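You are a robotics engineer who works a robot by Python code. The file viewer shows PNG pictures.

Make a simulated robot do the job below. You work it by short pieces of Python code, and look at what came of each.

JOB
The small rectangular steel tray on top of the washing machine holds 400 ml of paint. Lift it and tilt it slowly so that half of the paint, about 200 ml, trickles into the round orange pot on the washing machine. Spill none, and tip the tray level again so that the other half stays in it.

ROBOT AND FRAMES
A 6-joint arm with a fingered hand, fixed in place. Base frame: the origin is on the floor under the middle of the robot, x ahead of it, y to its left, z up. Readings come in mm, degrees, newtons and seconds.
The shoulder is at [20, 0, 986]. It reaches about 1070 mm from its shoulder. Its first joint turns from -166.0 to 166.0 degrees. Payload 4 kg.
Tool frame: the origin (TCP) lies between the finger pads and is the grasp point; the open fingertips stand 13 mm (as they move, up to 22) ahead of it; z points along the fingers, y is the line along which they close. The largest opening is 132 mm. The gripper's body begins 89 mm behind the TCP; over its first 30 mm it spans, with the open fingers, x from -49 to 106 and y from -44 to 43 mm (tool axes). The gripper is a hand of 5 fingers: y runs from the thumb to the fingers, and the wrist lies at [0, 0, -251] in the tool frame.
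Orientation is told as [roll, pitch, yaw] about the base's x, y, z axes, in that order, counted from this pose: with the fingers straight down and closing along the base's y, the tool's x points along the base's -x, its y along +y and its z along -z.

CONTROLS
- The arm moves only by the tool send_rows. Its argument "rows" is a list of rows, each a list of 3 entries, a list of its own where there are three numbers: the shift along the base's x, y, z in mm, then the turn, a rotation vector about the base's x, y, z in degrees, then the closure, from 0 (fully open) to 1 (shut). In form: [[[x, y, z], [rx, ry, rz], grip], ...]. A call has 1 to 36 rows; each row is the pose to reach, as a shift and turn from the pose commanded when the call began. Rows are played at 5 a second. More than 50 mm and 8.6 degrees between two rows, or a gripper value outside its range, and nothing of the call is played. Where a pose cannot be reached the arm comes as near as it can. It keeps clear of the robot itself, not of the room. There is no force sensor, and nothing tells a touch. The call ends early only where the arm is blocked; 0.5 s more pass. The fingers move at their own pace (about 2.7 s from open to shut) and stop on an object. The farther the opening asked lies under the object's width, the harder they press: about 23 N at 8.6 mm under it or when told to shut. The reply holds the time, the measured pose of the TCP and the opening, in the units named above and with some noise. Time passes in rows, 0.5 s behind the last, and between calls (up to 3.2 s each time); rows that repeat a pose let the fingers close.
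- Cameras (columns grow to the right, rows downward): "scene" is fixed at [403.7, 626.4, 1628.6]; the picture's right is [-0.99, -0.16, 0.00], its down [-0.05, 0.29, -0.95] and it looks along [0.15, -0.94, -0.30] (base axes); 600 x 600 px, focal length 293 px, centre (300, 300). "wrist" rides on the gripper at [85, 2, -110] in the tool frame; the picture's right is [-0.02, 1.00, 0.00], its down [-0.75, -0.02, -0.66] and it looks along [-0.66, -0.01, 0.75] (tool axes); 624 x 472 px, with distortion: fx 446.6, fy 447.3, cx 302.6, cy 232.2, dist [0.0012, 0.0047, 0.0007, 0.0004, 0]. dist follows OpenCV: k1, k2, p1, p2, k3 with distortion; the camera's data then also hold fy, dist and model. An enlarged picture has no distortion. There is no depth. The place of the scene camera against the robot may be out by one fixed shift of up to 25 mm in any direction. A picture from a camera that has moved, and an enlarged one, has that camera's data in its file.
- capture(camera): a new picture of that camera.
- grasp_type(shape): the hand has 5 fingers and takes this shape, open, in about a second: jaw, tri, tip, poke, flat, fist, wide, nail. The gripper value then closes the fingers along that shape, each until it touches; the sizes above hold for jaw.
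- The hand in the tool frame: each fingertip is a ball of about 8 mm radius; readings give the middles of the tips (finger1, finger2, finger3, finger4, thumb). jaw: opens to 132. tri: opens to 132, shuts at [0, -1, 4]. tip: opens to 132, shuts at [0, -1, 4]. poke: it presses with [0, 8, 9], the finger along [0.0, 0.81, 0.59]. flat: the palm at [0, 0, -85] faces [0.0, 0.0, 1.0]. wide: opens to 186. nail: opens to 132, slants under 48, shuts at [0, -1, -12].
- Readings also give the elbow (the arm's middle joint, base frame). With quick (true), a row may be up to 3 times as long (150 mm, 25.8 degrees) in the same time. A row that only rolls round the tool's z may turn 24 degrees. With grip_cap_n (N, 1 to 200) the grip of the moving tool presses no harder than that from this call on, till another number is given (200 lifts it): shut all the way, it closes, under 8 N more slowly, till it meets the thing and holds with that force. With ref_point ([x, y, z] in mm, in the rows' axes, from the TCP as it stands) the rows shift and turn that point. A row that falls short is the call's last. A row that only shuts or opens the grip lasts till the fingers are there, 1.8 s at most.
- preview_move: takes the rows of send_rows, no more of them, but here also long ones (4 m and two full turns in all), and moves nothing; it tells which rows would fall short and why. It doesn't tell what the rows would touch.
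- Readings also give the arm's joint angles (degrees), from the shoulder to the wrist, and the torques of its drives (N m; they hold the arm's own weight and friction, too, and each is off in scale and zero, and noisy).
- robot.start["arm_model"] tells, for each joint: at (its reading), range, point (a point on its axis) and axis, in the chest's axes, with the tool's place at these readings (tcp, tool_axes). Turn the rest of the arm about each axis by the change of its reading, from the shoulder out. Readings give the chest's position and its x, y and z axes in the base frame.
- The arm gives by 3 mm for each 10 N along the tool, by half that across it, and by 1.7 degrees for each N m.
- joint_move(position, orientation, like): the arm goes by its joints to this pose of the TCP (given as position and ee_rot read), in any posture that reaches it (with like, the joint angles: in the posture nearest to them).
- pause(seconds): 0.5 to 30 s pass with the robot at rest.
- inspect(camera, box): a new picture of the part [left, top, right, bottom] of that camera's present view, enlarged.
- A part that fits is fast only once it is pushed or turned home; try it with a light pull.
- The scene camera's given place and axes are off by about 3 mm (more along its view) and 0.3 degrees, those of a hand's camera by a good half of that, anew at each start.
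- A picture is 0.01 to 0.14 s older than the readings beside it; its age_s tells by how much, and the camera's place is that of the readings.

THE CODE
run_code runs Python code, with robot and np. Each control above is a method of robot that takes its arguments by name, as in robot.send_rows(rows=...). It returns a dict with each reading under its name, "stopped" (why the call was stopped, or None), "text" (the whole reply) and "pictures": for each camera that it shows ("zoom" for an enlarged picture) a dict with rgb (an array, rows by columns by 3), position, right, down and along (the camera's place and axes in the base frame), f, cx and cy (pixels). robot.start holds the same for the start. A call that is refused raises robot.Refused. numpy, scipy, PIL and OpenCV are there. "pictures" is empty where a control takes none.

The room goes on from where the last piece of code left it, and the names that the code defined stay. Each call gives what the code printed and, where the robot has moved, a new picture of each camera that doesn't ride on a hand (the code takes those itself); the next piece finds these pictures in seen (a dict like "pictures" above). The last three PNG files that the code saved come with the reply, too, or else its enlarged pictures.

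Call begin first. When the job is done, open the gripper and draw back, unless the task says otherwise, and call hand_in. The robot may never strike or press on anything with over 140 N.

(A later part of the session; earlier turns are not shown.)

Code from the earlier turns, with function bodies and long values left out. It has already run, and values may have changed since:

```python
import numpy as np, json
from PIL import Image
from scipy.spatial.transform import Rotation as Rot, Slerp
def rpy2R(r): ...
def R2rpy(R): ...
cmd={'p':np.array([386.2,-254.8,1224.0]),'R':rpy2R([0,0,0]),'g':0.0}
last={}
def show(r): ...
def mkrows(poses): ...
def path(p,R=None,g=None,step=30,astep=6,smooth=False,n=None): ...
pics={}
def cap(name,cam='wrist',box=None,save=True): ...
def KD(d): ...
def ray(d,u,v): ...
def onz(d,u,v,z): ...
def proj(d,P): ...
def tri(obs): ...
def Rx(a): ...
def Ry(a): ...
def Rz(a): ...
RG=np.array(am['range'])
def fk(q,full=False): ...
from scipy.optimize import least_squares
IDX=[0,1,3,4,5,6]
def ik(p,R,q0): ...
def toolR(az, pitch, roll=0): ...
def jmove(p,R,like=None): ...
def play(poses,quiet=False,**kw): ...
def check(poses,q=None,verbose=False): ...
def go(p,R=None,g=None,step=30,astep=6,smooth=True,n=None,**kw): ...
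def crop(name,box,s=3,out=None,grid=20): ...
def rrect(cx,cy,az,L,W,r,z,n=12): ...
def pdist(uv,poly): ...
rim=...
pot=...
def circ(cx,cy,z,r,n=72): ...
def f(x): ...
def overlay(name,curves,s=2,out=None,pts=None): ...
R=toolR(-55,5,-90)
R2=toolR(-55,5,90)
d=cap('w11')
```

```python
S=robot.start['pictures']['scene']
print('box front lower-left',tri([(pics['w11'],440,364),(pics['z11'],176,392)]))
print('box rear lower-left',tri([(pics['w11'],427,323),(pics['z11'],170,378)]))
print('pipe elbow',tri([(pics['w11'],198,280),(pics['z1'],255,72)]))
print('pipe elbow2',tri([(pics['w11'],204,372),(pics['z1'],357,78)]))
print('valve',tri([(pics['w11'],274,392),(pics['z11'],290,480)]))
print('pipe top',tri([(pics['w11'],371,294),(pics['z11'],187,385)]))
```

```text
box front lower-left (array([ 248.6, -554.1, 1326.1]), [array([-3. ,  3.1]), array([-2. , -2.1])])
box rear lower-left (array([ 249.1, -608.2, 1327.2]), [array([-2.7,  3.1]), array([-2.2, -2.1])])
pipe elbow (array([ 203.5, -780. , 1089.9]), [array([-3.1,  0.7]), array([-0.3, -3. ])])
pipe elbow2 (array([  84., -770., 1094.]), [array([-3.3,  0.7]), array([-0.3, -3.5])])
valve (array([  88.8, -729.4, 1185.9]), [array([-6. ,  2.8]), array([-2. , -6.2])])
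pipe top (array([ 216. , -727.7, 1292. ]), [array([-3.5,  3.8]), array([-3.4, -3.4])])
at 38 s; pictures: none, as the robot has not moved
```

```python
print('box corners', [ (lambda o,r:o+r*(-554-o[1])/r[1])(*ray(pics['z11'],u,v)) for u,v in [(176,392),(384,398),(398,283),(183,277)]])
r=go([450,-330,1200],toolR(-81,70))
r=robot.grasp_type(shape='wide');print(r['text'])
c=proj(S,[[445,-310,1270]])[0];print(c)
cap('h1','scene',box=[int(c[0]-50),int(c[1]-50),int(c[0]+50),int(c[1]+50)])
r=go(cmd['p'],g=0.32);print(r['fingertips'])
cap('h2','scene',box=[int(c[0]-50),int(c[1]-50),int(c[0]+50),int(c[1]+50)])
cap('h3')
```

```text
box corners [array([ 246.6, -554. , 1324.1]), array([  48.3, -554. , 1326.2]), array([  50.5, -554. , 1439.8]), array([ 249.5, -554. , 1440.5])]
t 44.3 pos [449.5, -331.1, 1200.0] rot [0.2, 20.0, 99.3] w 131.9 stopped None 
 J [22.7, 14.1, 0.0, 79.6, 50.4, 67.7, 98.1] 
 T [0.8, -17.53, -0.54, -5.65, 0.13, -0.4, 0.09]
time: 45.2
position: [449.3, -331.2, 1200.0]
ee_rot: [0.2, 20.0, 99.3]
grip_width: 183.5
shape: wide
fingertips: [[34.7, 99.8, -12.5], [11.9, 101.2, -11.8], [-11.8, 101.3, -11.4], [-35.3, 101.6, -11.5], [-0.8, -99.7, -14.4]]
joint angles: [22.8, 14.1, 0.0, 79.6, 50.4, 67.7, 98.2]
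joint torques: [0.15, -17.37, -0.26, -6.28, 0.16, -0.34, 0.06]
elbow: [157.1, -57.3, 1414.2]
chest position: [0.6, 0.0, 986.3]
chest axes: [[1.0, 0.0, 0.0], [0.0, 1.0, 0.0], [0.0, 0.0, 1.0]]
[330.8 319.3]
t 47.3 pos [449.4, -331.2, 1200.0] rot [0.2, 20.0, 99.3] w 125.4 stopped None 
 J [22.8, 14.1, 0.0, 79.7, 50.4, 67.7, 98.2] 
 T [0.46, -17.43, -0.63, -5.92, 0.18, -0.29, 0.12]
[[35.1, 70.9, 5.0], [12.0, 70.9, 5.2], [-11.9, 71.5, 4.9], [-34.9, 71.1, 5.5], [-0.1, -73.5, 3.0]]
at 47 s; pictures: scene, h1.png, h2.png, h3.png
```

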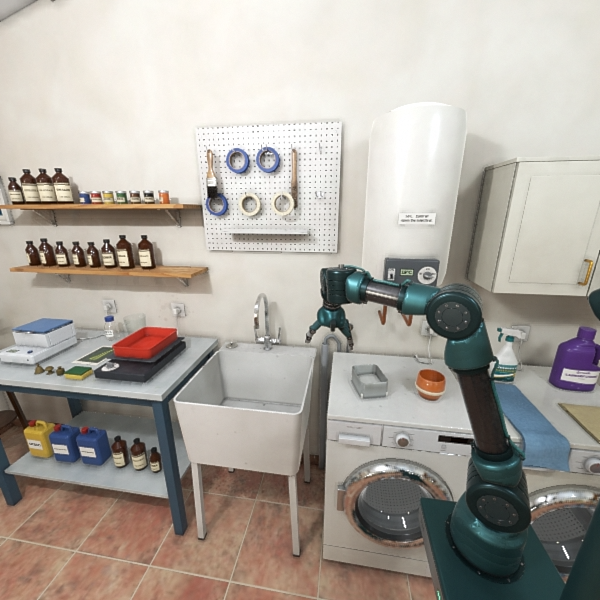

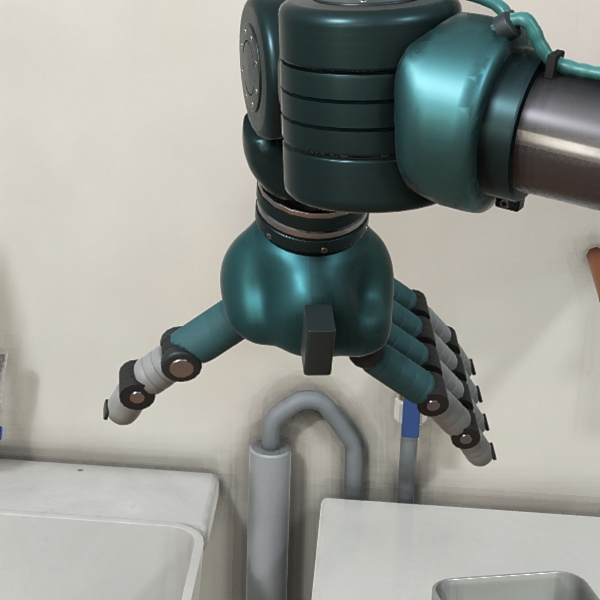

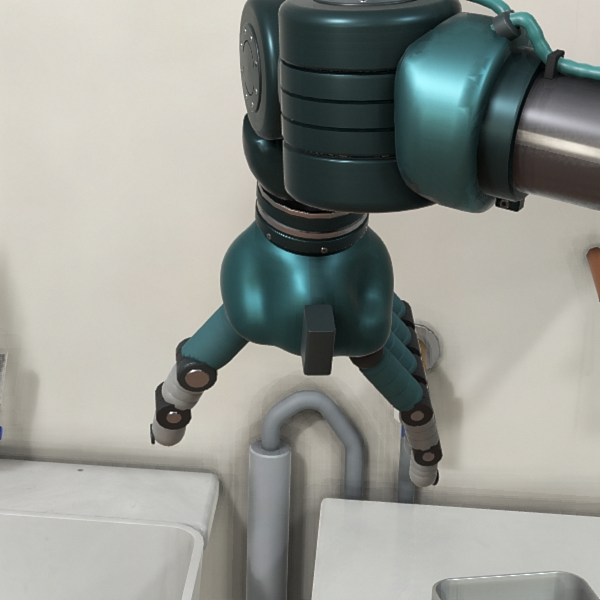

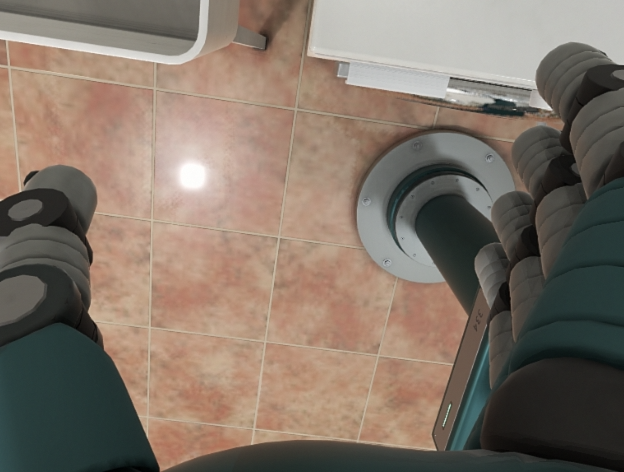

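```python
r=go(cmd['p'],g=0.0)
r=go([450,-480,1060],toolR(-60,80))
r=go([440,-540,1000],toolR(17,92))
robot.pause(seconds=0.5)
d=cap('w12');print(d['position'],d['along'])
def zoomat(name,P,hw):
    d=robot.capture(camera='wrist')['pictures']['wrist']
    c=proj(d,[P])[0];hh=hw*472/624
    x0=int(np.clip(c[0]-hw,0,624-2*hw));y0=int(np.clip(c[1]-hh,0,472-2*hh))
    return cap(name,box=[x0,y0,int(x0+2*hw),int(y0+2*hh)])
zoomat('z12',[300,-580,885],156)
```

```text
t 48.7 pos [449.4, -331.2, 1200.0] rot [0.2, 20.0, 99.3] w 184.7 stopped None 
 J [22.8, 14.1, 0.0, 79.6, 50.4, 67.7, 98.2] 
 T [0.22, -17.8, -0.49, -6.0, 0.12, -0.29, 0.08]
t 51.1 pos [450.9, -479.9, 1058.1] rot [0.0, 10.1, 119.8] w 184.8 stopped None 
 J [46.5, 27.9, 0.0, 78.7, 5.2, 63.6, 98.9] 
 T [0.3, -24.44, -0.63, -6.55, 0.07, -0.2, 0.15]
t 55.6 pos [439.4, -539.7, 998.0] rot [0.0, -1.9, -162.8] w 184.8 stopped None 
 J [50.6, 41.5, 0.0, 62.8, 7.6, 76.3, 14.9] 
 T [0.17, -28.51, -0.46, -6.24, 0.15, 0.16, 0.14]
[ 523.5 -516.1 1105.6] [-0.7 -0.2 -0.7]
at 56 s; pictures: scene, w12.png, z12.png
```

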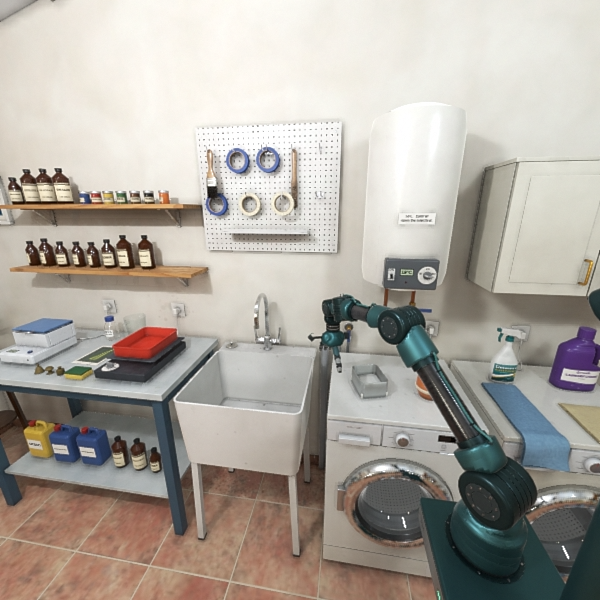

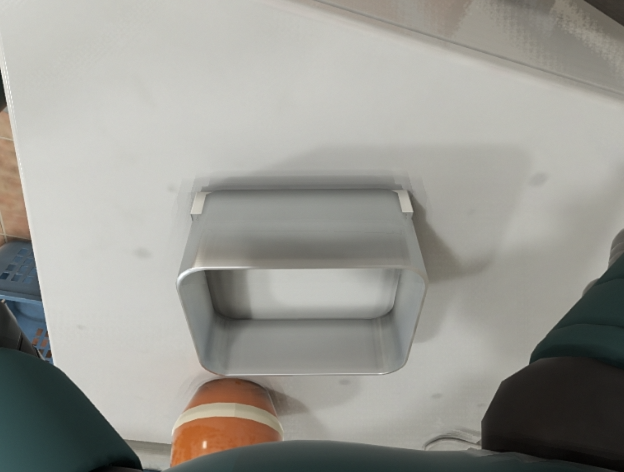

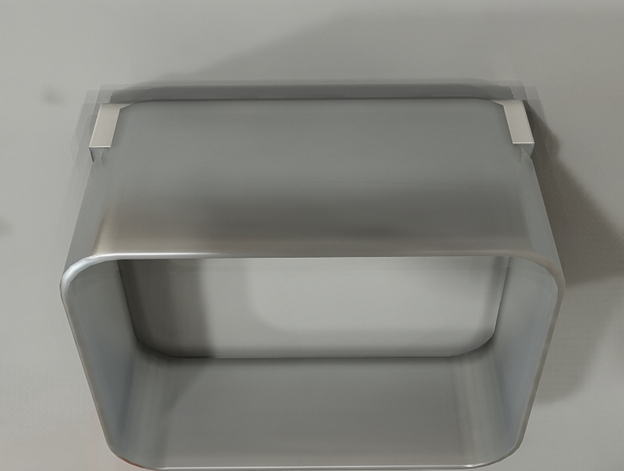

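```python
r=go([440,-540,950],toolR(17,112))
robot.pause(seconds=0.5)
d=cap('w13',save=False);print(d['position'],d['along'])
zoomat('z13',[300,-580,890],170)
zoomat('z13a',[311,-501,862],52)
zoomat('z13b',[354,-642,862],52)
```

```text
Traceback (most recent call last):
  File "code17", line 2, in <module>
    r=go([440,-540,950],toolR(17,112))
  File "code9", line 13, in go
    if w>0.5 or mm<1: raise RuntimeError(f'unreachable {w} {mm} {q}')
                      ^^^^^^^^^^^^^^^^^^^^^^^^^^^^^^^^^^^^^^^^^^^^^^^
RuntimeError: unreachable 22.26448960992029 7.275533038659134 [ 38.5  55.6   0.   48.2  76.7  71.3 -40.6]
at 56 s; pictures: none, as the robot has not moved
```

```python
zoomat('z12a',[311,-501,862],52)
zoomat('z12b',[354,-642,862],52)
for az,pit,roll,P in [(17,100,0,[440,-540,950]),(17,105,0,[440,-540,950]),(-50,45,-67,[440,-560,960]),(-73,30,-90,[400,-640,950]),(-73,45,-70,[420,-620,950])]:
    R=toolR(az,pit,roll);c=np.array(P)+R@[85,2,-110];a=R@[-.66,0,.75]
    print(az,pit,roll,c,np.round(a*100),check(path(P,R)))
```

```text
17 100 0 [ 538.9 -511.9 1043.6] [-75. -23. -62.] (np.float64(3.928176035943789e-11), np.float64(39.809809026822194), array([45. , 47.1,  0. , 61. , 33.8, 74. , -4.4]))
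17 105 0 [ 546.3 -509.6 1034.3] [-80. -24. -55.] (np.float64(5.0803594612775465), np.float64(19.399714403252744), array([ 41.1,  53.5,   0. ,  49.8,  64.6,  76. , -31.3]))
-50 45 -67 [ 465.3 -469.6 1062.6] [-24. -66. -71.] (np.float64(9.019282459071447e-11), np.float64(38.209390805737954), array([ 54.7,  27.8,   0. , 108.8,  -3.3,  -1.5,  19.6]))
-73 30 -90 [ 453.7 -525.  1006.7] [-44. -81. -38.] (np.float64(4.525213795620092e-11), np.float64(38.24077872398256), array([ 50.6,  35. ,   0. , 108.8,  20.6, -20.5,  19.1]))
-73 45 -70 [ 479.4 -543.4 1049.7] [-48. -54. -69.] (np.float64(9.303417417731417e-11), np.float64(46.764554705343684), array([ 49.9,  33.5,   0. , 100.2,  16.1,   3.5,  35.7]))
at 56 s; pictures: z12a.png, z12b.png
```

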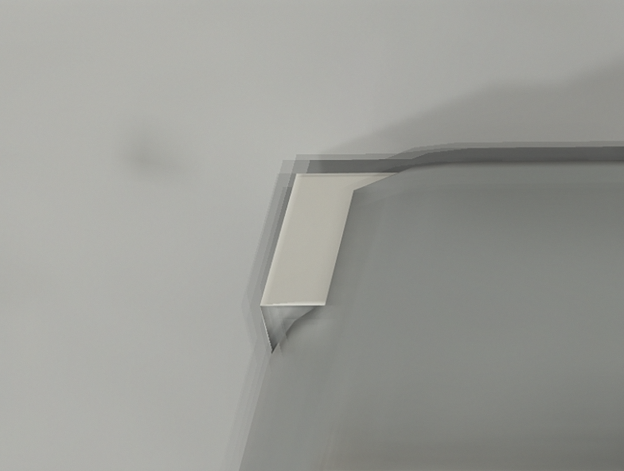

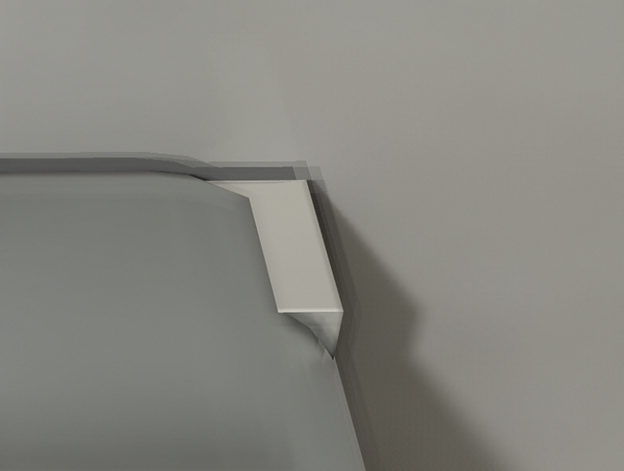

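```python
r=go([440,-540,950],toolR(17,100))
robot.pause(seconds=0.5)
zoomat('z13',[300,-580,890],170)
r=go([350,-450,1020],toolR(60,90))
r=go([232,-440,975],toolR(107,92))
robot.pause(seconds=0.5)
zoomat('z14',[265,-560,890],170)
cap('w14')
```

```text
t 57.2 pos [439.4, -541.6, 949.6] rot [0.1, -10.1, -162.9] w 184.8 stopped None 
 J [45.1, 47.0, 0.0, 61.3, 33.3, 73.8, -4.0] 
 T [-0.75, -30.24, -0.33, -6.18, 0.42, -0.02, 0.1]
t 60.5 pos [349.9, -451.9, 1020.2] rot [0.1, 0.1, -120.1] w 184.8 stopped None 
 J [53.9, 23.4, 0.0, 91.6, -0.2, 64.9, -23.6] 
 T [0.58, -21.16, -0.87, -5.74, -0.03, 0.15, 0.16]
t 63.6 pos [231.5, -440.1, 975.0] rot [0.1, -1.8, -73.2] w 184.8 stopped None 
 J [64.1, 16.9, 0.0, 110.2, 0.3, 51.1, -81.1] 
 T [-0.37, -17.79, -0.49, -5.69, 0.12, 0.01, 0.13]
at 64 s; pictures: scene, z13.png, z14.png, w14.png
```

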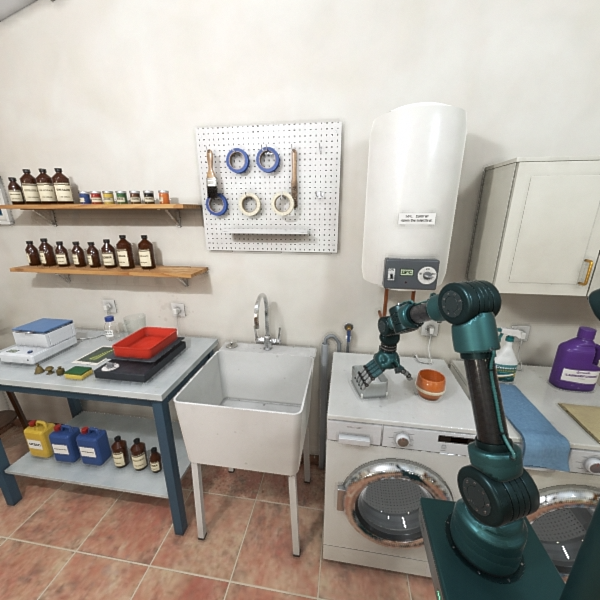

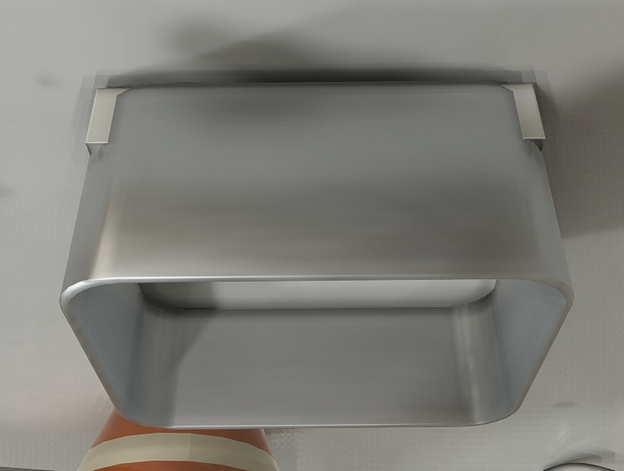

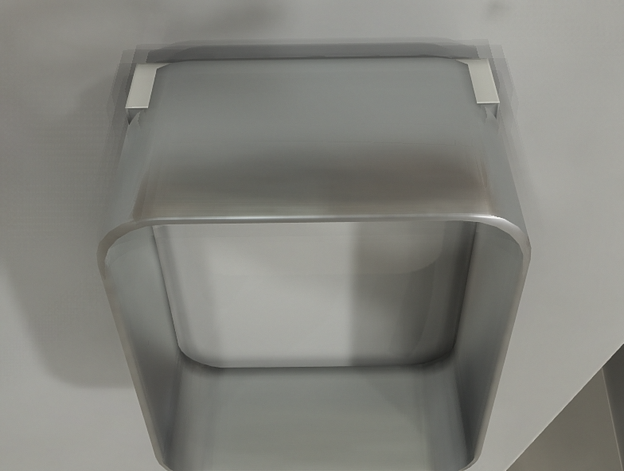

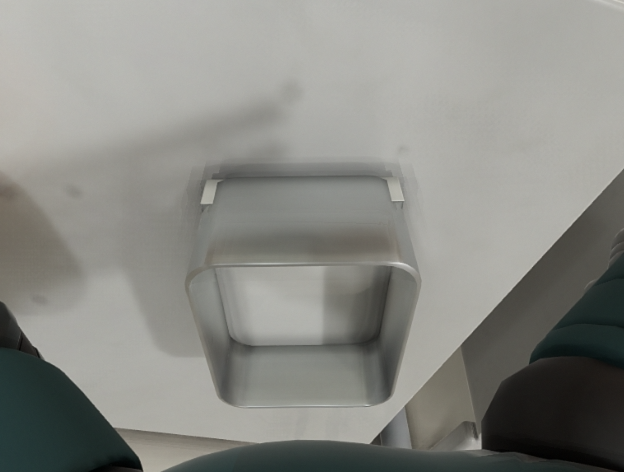

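```python
corn={'z12a':[('NL',0,296,174),('NL',1,261,305)],'z12b':[('FL',0,306,180),('FL',1,343,311)],
'z12':[('NL',0,101,104),('NL',1,89,148),('FL',0,522,100),('FL',1,534,144)],
'z13':[('NL',0,97,89),('NL',1,85,143),('FL',0,532,84),('FL',1,545,138)],
'z14':[('NR',0,138,65),('NR',1,126,108),('NL',0,489,59),('NL',1,499,102)],
'z4':[('NR',0,305,91),('NR',1,297,110),('NL',0,577,29),('NL',1,581,44)],
'z2':[('NR',0,156,140),('NR',1,150,159),('NL',0,375,75),('NL',1,378,91)],
'w5':[('NL',1,229,214),('NL',0,234,222),('NR',1,393,215),('NR',0,387,224)],
'w3':[('NR',0,343,69),('NR',1,337,82),('NL',0,508,35),('NL',1,510,45)],
'z1':[('NL',1,168,356),('NL',0,168,375),('NR',1,271,347),('NR',0,270,366)]}
rim.update({'z13':[(300,278),(450,276),(300,427),(400,426),(88,362),(547,358)],'z12':[(300,255),(450,253),(82,378),(545,372)],'z14':[(300,219),(400,217),(125,357),(505,357)],
'w14':[(300,264),(300,407),(203,340),(408,340)],'w12':[(300,267),(300,374),(188,320),(417,320)]})
names=sorted(set(corn)|set(rim)|set(pot))
def adj(d,dx):
    # dx: shift (cam axes), rotvec deg (cam axes)
    M=np.array([d['right'],d['down'],d['along']]).T
    U,_,Vt=np.linalg.svd(M);M=U@Vt
    M2=M@Rot.from_rotvec(np.radians(dx[3:6])).as_matrix()
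    e=dict(d);e['position']=np.array(d['position'])+M@dx[:3];e['right'],e['down'],e['along']=M2.T;return e
SG={'NL':(-1,1),'NR':(-1,-1),'FL':(1,1),'FR':(1,-1)}
def res(x,verbose=False):
    cx,cy,az,Lp,Wp,z0,z1,L,W,rr,zr=x[:11];po=x[11:15];he=x[15:21];out=[he[:3]/2,he[3:]/0.2]
    Prim=rrect(cx,cy,az,L,W,rr,zr,8);Ppot=circ(*po,n=48)
    for i,k in enumerate(names):
        dx=x[21+6*i:27+6*i]
        if k=='z1': d=adj(pics[k],dx);out+= [dx[:3]/12,dx[3:]/.3]
        else: d=adj(pics[k],dx+he);out+=[dx[:3]/0.7,dx[3:]/0.15]
        o=[]
        for c,t,u,v in corn.get(k,[]):
            P=Rz(az)@[SG[c][0]*Lp/2,SG[c][1]*Wp/2,0]+[cx,cy,z1 if t else z0];o.append((proj(d,P)[0]-[u,v])/1.0)
        if k in rim:o.append(pdist(np.array(rim[k],float),proj(d,Prim))/1.5)
        if k in pot:o.append(pdist(np.array(pot[k],float),proj(d,Ppot))/2)
        if verbose:print(k,dx,np.concatenate(o))
        out+=o
    return np.concatenate(out)
x0=np.r_[276,-588,-73.3,150,120,853,876,155,125,17,922,14,-576,945,53,np.zeros(6+6*len(names))]
s=least_squares(res,x0,loss='soft_l1',max_nfev=30);res(s.x,True);print(np.round(s.x[:21],2).tolist());BA=s.x
print('vol',BA[3]*BA[4]*(BA[6]-BA[5])/1000)
```

```text
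w12 [ 0.  -0.1  0.   0.3  0.  -0. ] [-2.1  0.7  0.4  0.2]
w14 [-0.  -0.1  0.   0.3  0.   0. ] [-0.7  0.4  0.5  0.4]
w3 [-0.  -0.   0.   0.  -0.   0.1] [-0.6  0.9 -0.6 -0.4 -0.4 -0.3  0.3  1.2 -0.2 -3.3 -1.8 -1.8  0.4  0.7]
w4 [ 0.  -0.   0.   0.1  0.1  0.1] [-1.  -0.1 -2.   0.4]
w5 [-0.   0.1 -0.  -0.2 -0.1 -0. ] [-0.2 -0.1  0.1  0.  -0.4  0.2  0.1 -0.8 -2.9 -3.4 -1.1 -1.5]
w6 [-0.1 -0.   0.2  0.  -0.2  0. ] [ 1.8  0.6 -0.3  1.1  1.3  1.2  1.4  1.   1.   0.9  1.6  2.   1.3  0.8]
w7 [-0.1  0.2  0.  -0.3 -0.1 -0.1] [-5.6 -6.5 -1.7]
w8 [ 0.1  0.1  0.  -0.2  0.2 -0. ] [-1.1 -0.6 -1.7 -0.8]
w9 [ 0.1  0.1  0.  -0.3  0.1  0. ] [ 0.4  0.4 -0.8 -0.3  0.6  0.7 -1.  -0.2]
z1 [-0.  -0.   0.   0.6 -0.1  0.1] [-0.8 -0.9 -2.1 -1.   2.1 -0.6  1.2 -0.9 -1.6  2.3  0.6  1.   0.6  1.2
  0.2 -1.1 -1.2]
z12 [ 0.  -0.1  0.1  0.1  0.   0. ] [ 0.1  0.6  0.2 -0.1 -0.1  1.1  0.1  0.3 -6.9 -6.4  6.1  5.5]
z12a [ 0. -0.  0.  0.  0.  0.] [ 0.3  0.6 -0.3 -0.7]
z12b [ 0. -0.  0.  0.  0.  0.] [ 0.3  0.7 -0.2 -0.8]
z13 [-0.1  0.   0.1  0.  -0.1 -0. ] [-1.3  1.1 -1.   1.6  1.2  1.6  0.7  2.  -6.4 -6.1  4.7  4.7  4.3  4.7]
z14 [ 0.1  0.1  0.1 -0.2  0.1 -0. ] [-0.4  0.1  0.7  1.1 -1.   0.5  1.   1.3 -6.5 -6.2  4.6  2.5]
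z2 [-0.  -0.  -0.   0.  -0.  -0.1] [ 0.   1.1  0.5  2.8 -0.  -0.5 -0.1  2.8 -2.5 -2.4 -2.3 -1.7 -1.3  0.3
  1.  -1.3 -1.5 -2.8]
z4 [-0. -0.  0.  0. -0. -0.] [ 1.4  2.7 -0.5  2.  -0.2  0.1  0.7  2.2 -3.  -2.5 -1.6 -3.5 -2.5  1.1
  2.1  0.8]
[276.06, -588.17, -73.45, 150.41, 120.19, 852.23, 875.9, 154.96, 124.89, 17.03, 923.5, 14.0, -576.21, 945.15, 52.92, 0.06, 0.13, 0.74, -0.11, 0.19, -0.0]
vol 427.89991884581883
at 64 s; pictures: none, as the robot has not moved
```

```python
def gn(res,x,it=12,eps=1e-3):
    x=np.array(x,float)
    for _ in range(it):
        r0=res(x);J=np.array([(res(x+eps*e)-r0)/eps for e in np.eye(len(x))]).T
        w=1/(1+(r0/2)**2)**.25
        dx=np.linalg.lstsq(J*w[:,None],-r0*w,rcond=None)[0];x+=dx
        if np.abs(dx).max()<0.01:break
    return x,J
BA,J=gn(res,BA,8);res(BA,True);print(np.round(BA[:21],2).tolist());print(np.sqrt(np.diag(np.linalg.inv(J.T@J)))[:21])
print('vol',BA[3]*BA[4]*(BA[6]-BA[5])/1000)
```

```text
w12 [ 0.1  0.  -0.1 -0.   0.  -0. ] [-0.3 -0.2 -0.2 -0.3]
w14 [-0.   0.3 -0.  -0.1 -0.  -0. ] [ 0.3 -0.4  0.2  0.2]
w3 [ 0.1 -0.1 -0.3  0.1 -0.   0. ] [ 0.1  0.6  0.1 -0.8 -0.3 -0.6  0.4  0.8 -0.6 -1.5  0.1 -0.5 -0.4 -0.4]
w4 [ 0.   0.1  0.  -0.   0.  -0. ] [-0.1  1.  -0.9  0.6]
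w5 [ 0.1  0.2 -0.1 -0.   0.  -0. ] [ 0.1 -0.3  0.3  0.1 -0.4 -0.1 -0.  -0.8 -0.8 -1.2 -1.1 -1.7]
w6 [-0.1 -0.4  0.2  0.1 -0.   0. ] [ 1.1 -0.  -1.  -0.4 -0.3  0.4  0.3 -0.3 -0.5 -0.4  0.8  0.9  0.4 -0.2]
w7 [ 0.1  0.3  0.2 -0.   0.   0. ] [ 0.2 -0.5  0.2]
w8 [-0.2  0.  -0.1 -0.  -0.  -0. ] [-0.3  0.2 -0.3  0.6]
w9 [ 0.1 -0.1  0.1  0.   0.  -0. ] [ 0.  -0.1 -0.4  0.6 -0.1  0.6 -0.1  0.1]
z1 [ -1.1 -11.1   8.4   0.1   0.1   0.1] [-0.6 -0.  -2.  -0.3  1.5  0.1  0.6 -0.3 -0.2  0.9  1.9  0.5  0.7  0.4
  1.4  0.  -0.2]
z12 [ 0.1 -0.1  1.   0.1  0.   0. ] [-0.1  0.2 -0.1 -0.2 -0.1  0.3  0.3 -0.3  0.1  0.6  3.4  2.8]
z12a [ 0.1 -0.2  0.1  0.   0.1  0. ] [ 0.4  0.3 -0.3 -0.4]
z12b [ 0.1 -0.2  0.1  0.   0.  -0. ] [ 0.   0.5 -0.  -0.5]
z13 [-0.3  0.3 -0.4 -0.  -0.1  0. ] [-0.6 -0.4 -0.3  0.2  0.5 -0.5  0.2 -0.1  0.6  0.9 -0.5 -0.4  1.4  1.6]
z14 [ 0.4  0.5  0.4 -0.   0.1 -0. ] [-0.7 -0.6  0.2  0.5 -1.1 -0.3  1.   0.6  0.   0.4  2.2  0.5]
z2 [-0.2 -0.  -0.3 -0.  -0.  -0. ] [ 0.7 -0.4  1.2  1.3 -0.5 -2.1 -0.5  1.1 -0.8 -0.7  0.  -0.8 -0.5 -0.7
 -0.1 -1.4 -1.3 -0.8]
z4 [-0.4 -0.3 -0.3  0.   0.  -0. ] [ 2.3  1.4  0.4  0.6 -0.5 -1.5  0.7  0.3 -1.3 -0.9  0.5 -1.8 -2.4  0.3
  0.4 -0.9]
[275.62, -588.11, -73.46, 149.02, 119.09, 852.09, 875.75, 152.77, 122.47, 17.72, 926.76, 15.33, -577.12, 947.81, 51.51, -0.34, 1.65, 3.8, 0.09, 0.21, 0.05]
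[0.4 0.5 0.2 0.5 0.4 1.  1.  0.5 0.5 0.7 1.  1.  1.1 1.7 0.4 0.7 0.7 1.2
 0.1 0.1 0.1]
vol 419.99361050631177
at 64 s; pictures: none, as the robot has not moved
```

```python
TC=np.array([275.6,-588.1,852.2]);TAZ=-73.46;Li,Wi,Hi=149.2,119.2,74.7
POT=np.array([15.3,-577.1,947.8]);HE=BA[15:21].copy()
gx,gy=np.meshgrid((np.arange(300)+.5)/300*Li-Li/2,(np.arange(240)+.5)/240*Wi-Wi/2)
def vol(up,level):   # up: world up in tray frame; plane up.p=level
    h=np.clip((level-up[0]*gx-up[1]*gy)/up[2],0,Hi);return h.mean()*Li*Wi/1000
def cap_vol(Rt,lip=None):
    up=Rt[2,:];c=np.array([[sx*Li/2,sy*Wi/2,Hi] for sx in(1,-1) for sy in (1,-1)]) if lip is None else np.atleast_2d(lip)
    return vol(up,(c@up).min())
DIRT=np.array([-1,-1,0])/2**.5; AXT=np.cross([0,0,1],DIRT)
def trayR(az,th): return Rz(az)@Rot.from_rotvec(AXT*np.radians(th)).as_matrix()
LIP=np.array([-Li/2,-Wi/2,Hi]);LIPR=LIP+[4.7,4.7,0]
for th in range(24,46,1): print(th,round(cap_vol(trayR(0,th))),round(cap_vol(trayR(0,th),LIPR)),end=' | ')
def segpts(a,b,n=7): return np.linspace(a,b,n)
def heater_d(P):
    P=np.atleast_2d(P)
    lo=np.array([45,-620,1320]);hi=np.array([252,-550,1445])
    d1=np.linalg.norm(np.maximum(0,np.maximum(lo-P,P-hi)),axis=1)
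    rr=np.linalg.norm(P[:,:2]-[149,-790],axis=1)-215;d2=np.hypot(np.maximum(rr,0),np.maximum(1295-P[:,2],0))
    d3=np.linalg.norm(P-[92,-535,1378],axis=1)-22
    ds=[d1,d2,d3]
    for a,b in [((208,-750,1090),(212,-750,1300)),((86,-750,1090),(90,-750,1300)),((90,-720,1186),(-10,-720,1186))]:
        ds.append(np.min(np.linalg.norm(P[:,None]-segpts(a,b,12)[None],axis=2),axis=1)-25)
    return np.min(ds,axis=0)
def arm_clear(q):
    p,R,pts=fk(q,True)
    def axis(i):
        qq=np.array(q,float);qq[i]+=1;_,R2=fk(qq);v=Rot.from_matrix(R2@R.T).as_rotvec();return v/np.linalg.norm(v)
    a5,a6=axis(4),axis(5)
    c6=heater_d(segpts(pts[5]-35*a6,pts[5]+35*a6)).min()-48
    c5=heater_d(segpts(pts[4]-45*a5,pts[4]+45*a5)).min()-45
    cf=heater_d(segpts(pts[3],pts[4])).min()-55
    cc=heater_d(p+R@[90,2,-110]).min()-25
    return np.array([c6,c5,cf,cc])
print()
for sl in (8,14,20):
  Rg=toolR(TAZ,90-sl);Pg=np.array([TC[0],TC[1],912.])-5*np.sin(np.radians(sl))*np.array([np.cos(np.radians(TAZ)),np.sin(np.radians(TAZ)),0])
  Rrel=Rz(TAZ).T@Rg;Prel=Rz(TAZ).T@(Pg-TC)
  q=ik(Pg,Rg,[60,30,0,90,0,50,100])[0];print('slant',sl,q,arm_clear(q))
  for az in (-73.46,-90,-105):
    for th in (25,42):
        Rt=trayR(az,th);lip=POT+[0,0,8+77*np.cos(np.radians(th))+4*np.sin(np.radians(th))];o=lip-Rt@LIP
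        q,e=ik(o+Rt@Prel,Rt@Rrel,[85,20,0,100,0,30,90]);print('  ',az,th,o+Rt@Prel,q,round(e,1),arm_clear(q))
```

```text
24 579 630 | 25 546 599 | 26 513 567 | 27 482 537 | 28 452 508 | 29 424 479 | 30 397 452 | 31 371 426 | 32 346 401 | 33 323 378 | 34 301 355 | 35 281 334 | 36 262 314 | 37 244 295 | 38 227 277 | 39 212 260 | 40 197 244 | 41 184 230 | 42 171 216 | 43 160 203 | 44 149 191 | 45 139 179 | 
slant 8 [65.9 34.7  0.  91.   1.5 46.3 96.4] [87.5 36.5 69.9 87.9]
   -73.46 25 [  91.2 -629.8 1053.7] [ 98.1  24.    0.   92.5 -35.4  40.3  95.3] 0.0 [ 3.  64.  64.  -4.3]
   -73.46 42 [  80.9 -624.2 1067.8] [107.1  24.3   0.   99.4 -50.8  25.   94.2] 0.0 [ 74.  142.3 143.3  19.7]
   -90 25 [  73.1 -649.2 1053.7] [ 95.7  22.4   0.   94.5 -24.   35.7 104.4] 0.0 [  1.6  50.1  53.9 -13.1]
   -90 42 [  64.8 -640.9 1067.8] [103.8  20.    0.  105.2 -37.   16.2 101.7] 0.0 [ 68.4 122.4 129.1  22.3]
   -105 25 [  52.5 -661.7 1053.7] [ 93.1  21.5   0.   95.6 -13.4  32.9 113.5] 0.0 [  2.3  37.6  44.8 -13.7]
   -105 42 [  46.6 -651.5 1067.8] [ 99.3  17.1   0.  108.8 -23.3   9.9 111.4] 0.0 [ 65.7 102.9 115.5  30.4]
slant 14 [65.4 32.2  0.  96.8  2.4 37.1 96.3] [97.1 49.9 83.3 92. ]
   -73.46 25 [  91.1 -629.3 1053.5] [ 98.7  21.7   0.   98.4 -33.8  31.4  92.2] 0.0 [23.4 76.5 81.2  9.7]
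   -73.46 42 [  80.9 -623.7 1067.5] [107.7  22.9   0.  105.1 -49.7  16.6  90.4] 0.0 [ 91.8 151.9 156.9  33.8]
   -90 25 [  73.1 -648.7 1053.5] [ 95.2  20.    0.  100.4 -21.3  26.5 102.3] 0.0 [22.3 59.8 69.1  1.9]
   -90 42 [  64.9 -640.5 1067.5] [103.4  18.6   0.  110.6 -35.2   7.   99.3] 0.0 [ 87.2 128.2 140.2  37.4]
   -105 25 [  52.6 -661.2 1053.5] [ 91.7  19.4   0.  101.   -9.5  24.  112.3] 0.0 [23.2 46.1 58.9  1.1]
   -105 42 [  46.8 -651.1 1067.5] [ 97.7  15.9   0.  113.5 -19.9   0.7 110.8] 0.0 [ 86.2 105.9 124.8  45. ]
slant 20 [ 64.9  30.1   0.  102.2   3.3  27.8  96.5] [111.8  67.2 100.3  98.4]
   -73.46 25 [  91.  -628.8 1053.4] [ 99.4  19.9   0.  104.  -33.   22.5  89.5] 0.0 [46.7 89.6 99.4 24.2]
   -73.46 42 [  80.8 -623.3 1067.3] [108.3  21.9   0.  110.3 -49.5   8.1  86.8] 0.0 [110.9 162.6 171.2  47.8]
   -90 25 [  73.1 -648.2 1053.4] [ 94.7  18.2   0.  105.8 -19.2  17.2 100.7] 0.0 [46.4 70.5 85.5 17.1]
   -90 42 [  64.9 -640.  1067.3] [102.9  17.7   0.  115.5 -33.8  -2.4  97.3] 0.0 [107.5 134.9 151.8  52.4]
   -105 25 [  52.8 -660.8 1053.4] [ 90.1  17.8   0.  106.   -5.9  15.  111.9] 0.0 [47.  55.3 74.8 16.1]
   -105 42 [  47.  -650.7 1067.3] [ 95.9  15.2   0.  117.9 -16.3  -8.8 110.9] 0.0 [108.4 110.  134.5  59.4]
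at 64 s; pictures: none, as the robot has not moved
```

```python
def check(poses,q=None,verbose=False):
    q=np.array(last['r']['joint angles']) if q is None else q
    worst=0;mm=1e9;cl=np.full(4,1e9)
    for p,R,g in poses:
        q,e=ik(p,R,q);worst=max(worst,e);cl=np.minimum(cl,arm_clear(q))
        mm=min(mm,np.min((q-RG[:,0])[IDX]),np.min((RG[:,1]-q)[IDX]))
        if verbose: print(p,q,round(e,1),arm_clear(q))
    return worst,mm,q,cl
def safe(ps,**kw):
    w,mm,q,cl=check(ps)
    if w>0.5 or mm<1 or cl.min()<8: raise RuntimeError(f'unsafe {w} {mm} {q} {cl}')
    print('clear',cl)
    return play(ps,**kw)
def go(p,R=None,g=None,step=30,astep=6,smooth=True,n=None,**kw):
    return safe(path(p,R,g,step,astep,smooth,n),**kw)
SL=16
U=Rz(TAZ)[:,0]
Rg=toolR(TAZ,90-SL);Pg=np.array([TC[0],TC[1],912.3])-5*np.sin(np.radians(SL))*U
r=go([260,-440,1000],toolR(17,90))
r=go([260,-480,1000],Rg)
r=go(Pg+[0,0,60],Rg,g=0.13)
robot.pause(seconds=0.5)
d=cap('w15');pics['w15a']=adj(d,HE)
overlay('w15a',[rrect(*BA[:3],*BA[7:11])],s=1)
cap('s15','scene',box=[320,300,440,420])
```

```text
clear [ 67.8 106.5 119.1 241.7]
t 69.5 pos [260.4, -439.7, 1000.1] rot [-0.1, -0.1, -163.1] w 184.8 stopped None 
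 J [61.3, 17.6, 0.0, 104.5, 0.0, 57.9, 11.6] 
 T [-0.03, -18.91, -0.68, -5.28, 0.08, -0.05, 0.07]
clear [ 67.8 105.7 118.6 153.5]
t 74.7 pos [260.6, -479.9, 1000.1] rot [0.0, 16.0, 106.5] w 184.8 stopped None 
 J [61.2, 14.7, 0.0, 110.5, 4.3, 39.2, 99.0] 
 T [0.16, -16.85, -0.3, -5.46, 0.2, -0.17, 0.14]
clear [47.4 32.8 58.9 85.7]
t 76.4 pos [275.5, -587.1, 970.0] rot [0.0, 15.8, 106.7] w 158.2 stopped None 
 J [65.2, 27.8, 0.0, 94.4, 3.0, 42.1, 95.7] 
 T [-0.49, -23.88, -0.73, -5.54, 0.26, -0.32, 0.07]
at 77 s; pictures: scene, w15.png, o_w15a.png, s15.png
```

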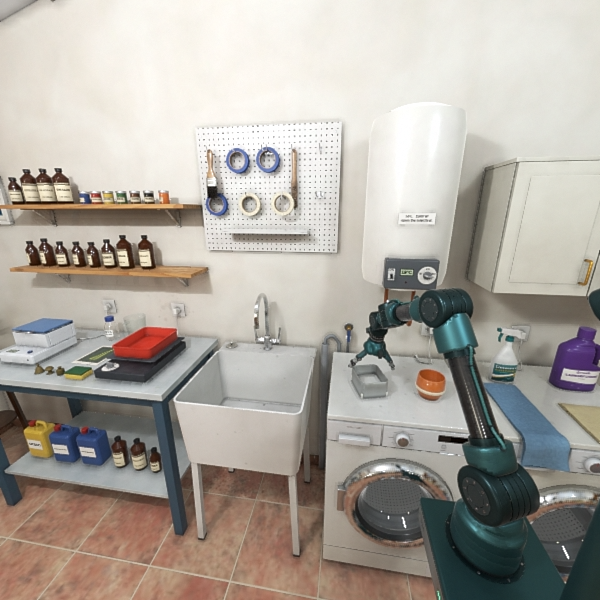

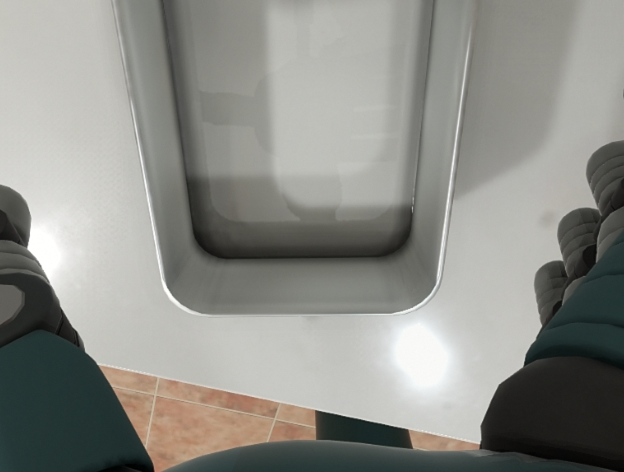

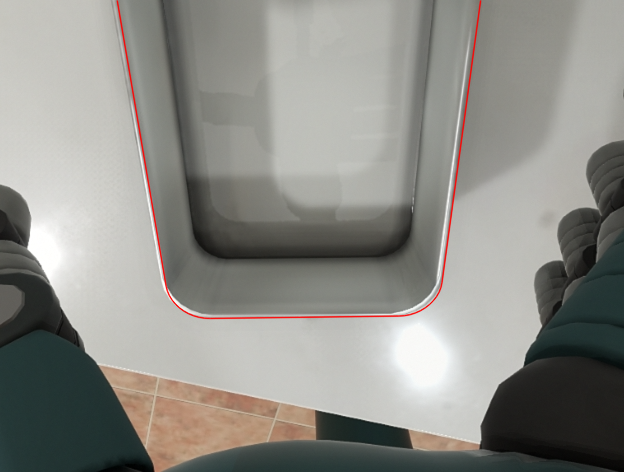

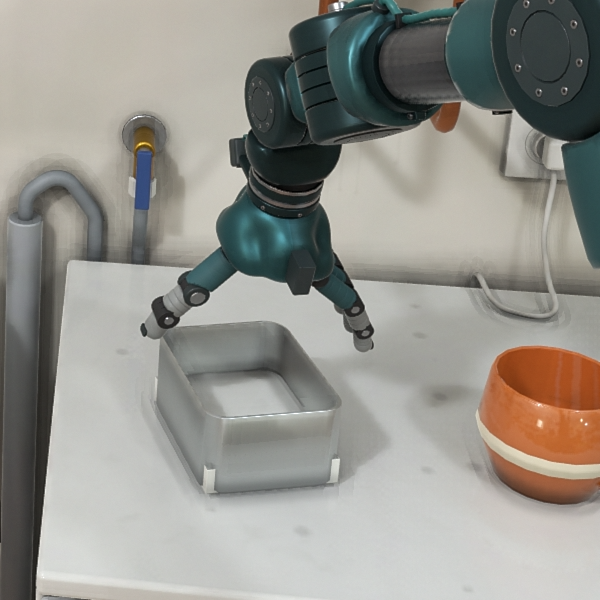

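```python
r=go(Pg,Rg,step=10)
robot.pause(seconds=0.5)
r=go(Pg,Rg,g=0.25)
d=cap('w16',save=False);pics['w16a']=adj(d,HE)
overlay('w16a',[rrect(*BA[:3],*BA[7:11])],s=1)
cap('s16','scene',box=[320,320,420,420])
```

```text
clear [48.6 33.  59.5 85.8]
t 79.2 pos [276.3, -584.9, 912.6] rot [0.0, 15.9, 106.7] w 160.6 stopped None 
 J [65.2, 31.4, 0.0, 98.6, 2.7, 34.3, 96.2] 
 T [0.33, -24.2, -0.69, -5.29, 0.15, -0.34, 0.05]
clear [101.2  55.1  88.5  93.8]
t 81.3 pos [276.5, -586.4, 912.9] rot [0.0, 15.9, 106.8] w 138.3 stopped None 
 J [65.2, 31.3, 0.0, 98.6, 2.7, 34.4, 96.2] 
 T [1.8, -23.39, -0.39, -4.79, 0.76, -0.05, 0.01]
at 81 s; pictures: scene, o_w16a.png, s16.png
```

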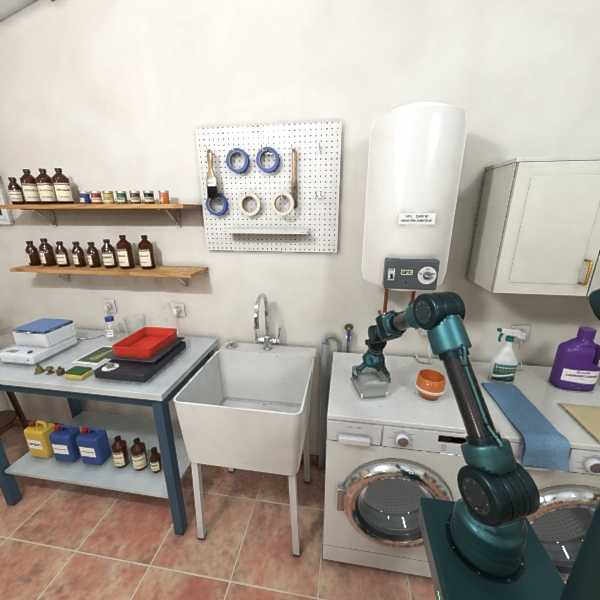

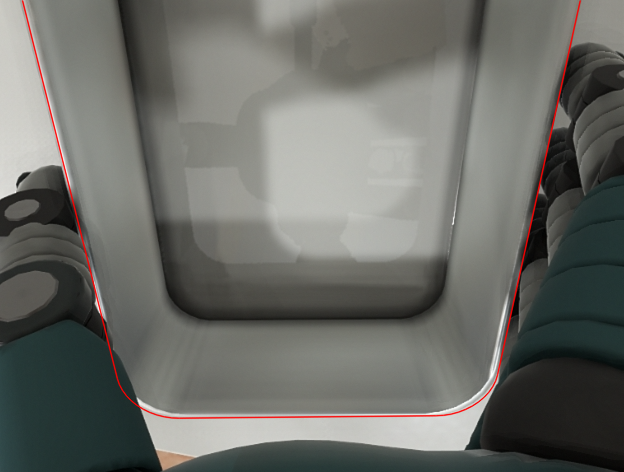

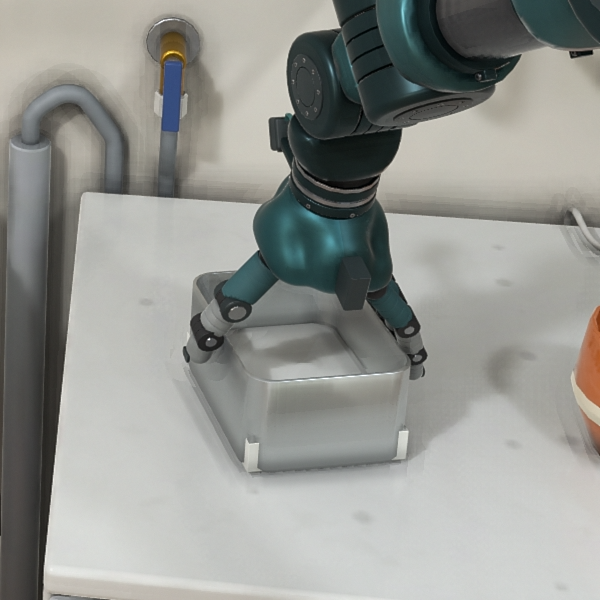

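```python
print(last['r']['fingertips'])
Pg2=Pg+[0,0,2]
r=go(Pg2,Rg,g=0.25);print(r['fingertips'])
r=go(Pg2,Rg,g=0.31);print(r['fingertips'])
r=go(Pg2,Rg,g=0.36);print(r['fingertips'])
r=go(Pg2,Rg,g=1.0,n=4);print(r['fingertips'])
r=robot.pause(seconds=1);show(r);print(r['fingertips'])
d=cap('w17',save=False);pics['w17a']=adj(d,HE)
overlay('w17a',[rrect(*BA[:3],*BA[7:11])],s=1)
cap('s17','scene',box=[320,320,420,420])
```

```text
[[34.6, 74.3, 4.5], [12.3, 75.6, 4.9], [-12.0, 77.4, 3.2], [-34.5, 78.5, 3.6], [-0.3, -75.4, 3.0]]
clear [99.3 54.  87.3 93.1]
t 82.0 pos [275.7, -587.7, 913.9] rot [0.1, 15.8, 106.7] w 137.7 stopped None 
 J [65.2, 31.3, 0.0, 98.3, 2.7, 34.6, 96.2] 
 T [0.28, -23.36, -0.55, -5.56, 0.25, -0.3, 0.15]
[[35.6, 75.7, 4.9], [11.7, 77.9, 1.9], [-11.6, 78.2, 3.2], [-35.0, 77.6, 3.3], [-0.2, -77.6, 2.5]]
clear [99.3 54.  87.3 93.1]
t 83.2 pos [274.8, -587.0, 914.9] rot [0.1, 15.8, 106.8] w 129.3 stopped None 
 J [65.2, 31.3, 0.0, 98.3, 2.8, 34.7, 96.2] 
 T [0.86, -22.12, -0.76, -4.6, 0.55, -0.06, 0.1]
[[35.2, 71.0, 5.6], [11.9, 71.7, 6.4], [-11.6, 73.6, 5.8], [-35.2, 76.2, 3.5], [0.3, -72.8, 4.3]]
clear [99.3 54.  87.3 93.1]
t 83.9 pos [274.6, -587.1, 915.0] rot [0.1, 15.6, 106.7] w 128.1 stopped None 
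 J [65.2, 31.3, 0.0, 98.1, 2.8, 35.0, 96.2] 
 T [0.55, -22.13, -0.39, -4.65, 0.43, -0.14, 0.05]
[[34.7, 70.3, 6.0], [11.5, 70.7, 6.1], [-11.7, 71.9, 4.6], [-34.6, 74.7, 3.4], [0.2, -71.3, 4.4]]
clear [99.3 54.  87.3 93.1]
t 85.0 pos [274.4, -587.2, 914.9] rot [0.4, 15.7, 106.7] w 126.9 stopped None 
 J [65.1, 31.4, 0.0, 98.1, 3.1, 35.1, 96.1] 
 T [-0.31, -22.88, -0.45, -4.47, 0.1, -0.15, 0.14]
[[34.7, 70.3, 6.0], [12.2, 70.5, 6.3], [-11.7, 71.9, 4.6], [-35.6, 74.1, 3.8], [0.2, -71.3, 4.4]]
t 86.0 pos [274.4, -587.2, 914.9] rot [0.5, 15.6, 106.8] w 127.1 stopped None 
 J [65.1, 31.4, 0.0, 98.0, 3.1, 35.2, 96.1] 
 T [-0.06, -22.69, -0.45, -4.75, 0.08, -0.29, 0.12]
[[34.7, 70.3, 6.0], [12.2, 70.5, 6.3], [-12.1, 71.7, 6.1], [-35.1, 75.6, 4.1], [0.2, -71.3, 4.4]]
at 86 s; pictures: scene, o_w17a.png, s17.png
```

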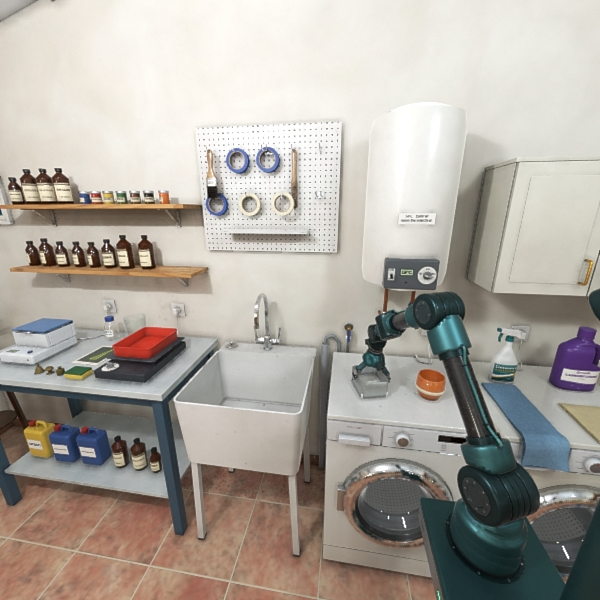

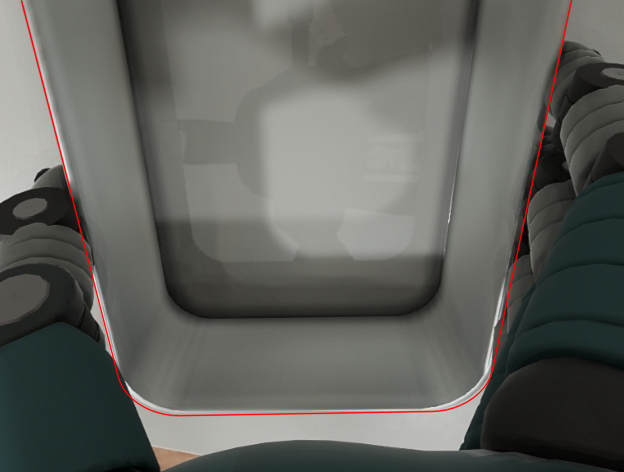

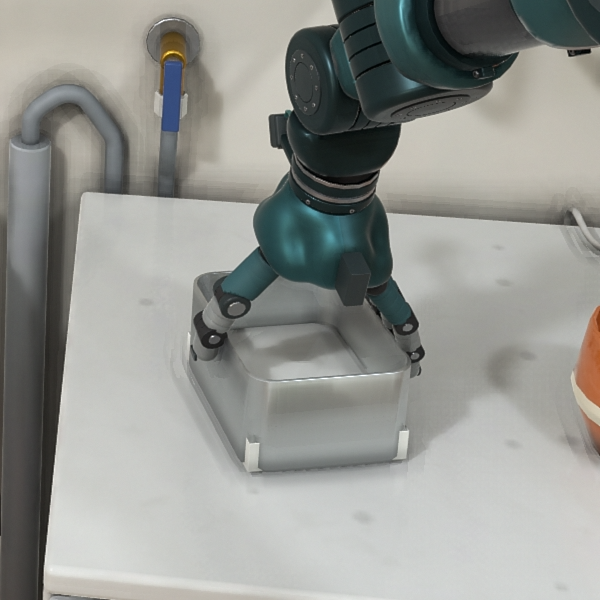

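```python
r0=last['r']
Pm=np.array(r0['position']);Rm=rpy2R(r0['ee_rot'])
r=go(Pg2+[0,0,16],Rg,n=10);print(r['fingertips'])
r=robot.pause(seconds=1.5);show(r)
d=cap('w18',save=False)
a=pics['w17']['rgb'];b=d['rgb']
Image.fromarray(np.hstack([b,np.dstack([a[...,1],b[...,1],b[...,1]])])).save('cmp.png')
cap('s18','scene',box=[320,320,420,420])
```

```text
clear [84.5 45.4 78.2 88.9]
t 88.6 pos [275.6, -585.1, 931.7] rot [0.3, 16.3, 106.8] w 125.1 stopped None 
 J [65.1, 29.9, 0.0, 97.6, 3.1, 36.4, 95.9] 
 T [0.02, -25.92, -0.42, -5.71, 0.31, -0.15, 0.18]
[[35.6, 59.7, 8.1], [12.2, 70.5, 6.3], [-11.7, 70.5, 6.5], [-35.0, 72.6, 4.9], [0.1, -68.7, 5.2]]
t 90.1 pos [275.4, -585.0, 931.6] rot [0.5, 16.0, 106.9] w 123.9 stopped None 
 J [65.0, 30.0, 0.0, 97.5, 3.4, 36.6, 95.7] 
 T [-0.14, -24.83, -0.26, -6.0, 0.1, -0.07, 0.28]
at 90 s; pictures: scene, cmp.png, s18.png
```

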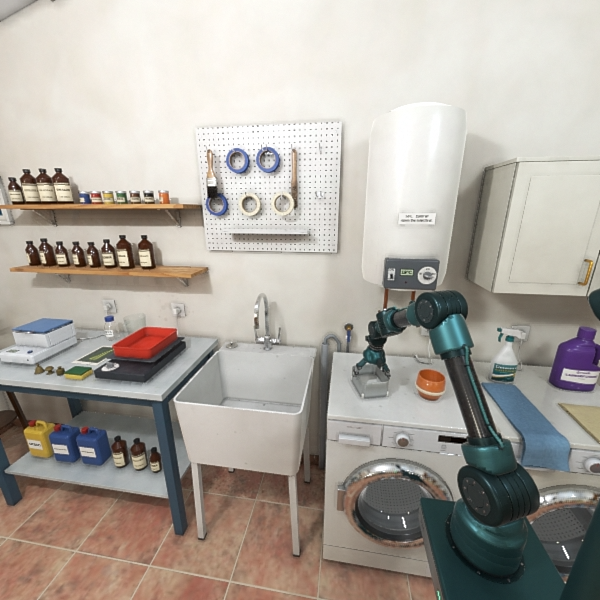

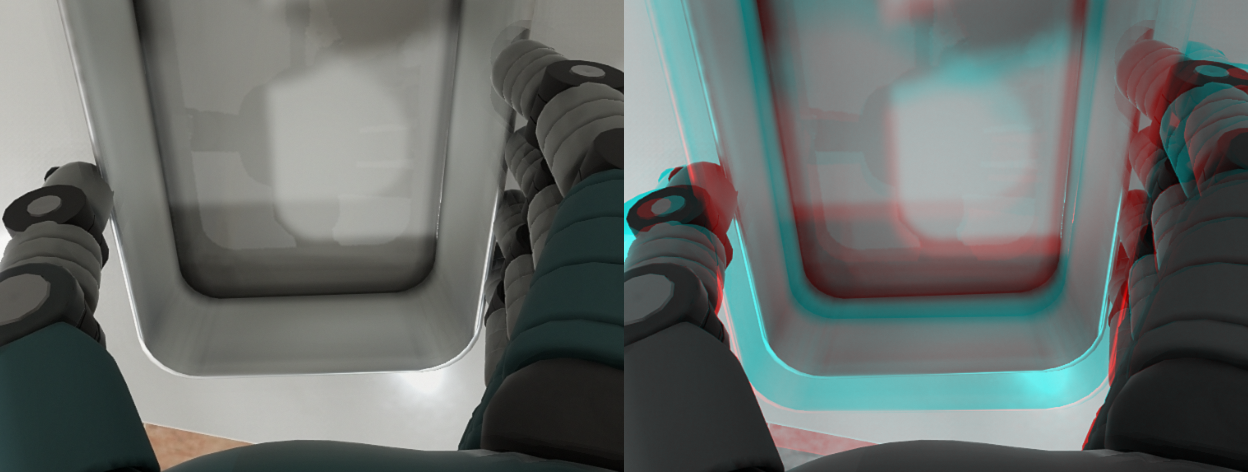

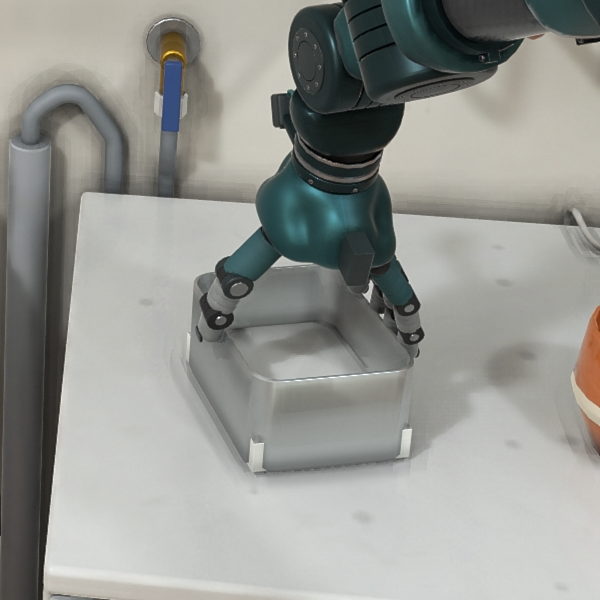

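```python
r=go(cmd['p'],g=0.12,n=3);print(r['fingertips'])
r=go([283,-590,1000],toolR(TAZ,40))
robot.pause(seconds=0.5)
d=cap('w19',save=False);pics['w19a']=adj(d,HE)
overlay('w19a',[rrect(*BA[:3],*BA[7:11])],s=2)
cap('s19','scene',box=[320,320,420,420])
```

```text
clear [84.5 45.4 78.2 88.9]
t 92.0 pos [274.7, -586.7, 931.0] rot [0.1, 15.9, 106.6] w 162.9 stopped None 
 J [65.3, 30.1, 0.0, 97.5, 2.8, 36.7, 96.0] 
 T [0.05, -23.87, 0.07, -5.57, 0.19, -0.23, 0.01]
[[34.6, 90.9, -5.3], [11.6, 90.0, -4.7], [-12.2, 90.4, -5.2], [-34.7, 90.7, -4.6], [-0.2, -91.3, -6.6]]
clear [85.  47.1 79.7 89.6]
t 94.5 pos [280.9, -588.3, 1000.7] rot [0.2, 49.8, 106.6] w 162.9 stopped None 
 J [61.1, 19.4, 0.0, 119.0, 9.5, -7.4, 99.2] 
 T [-0.13, -18.83, -0.39, -4.99, 0.49, -0.9, 0.08]
at 95 s; pictures: scene, o_w19a.png, s19.png
```

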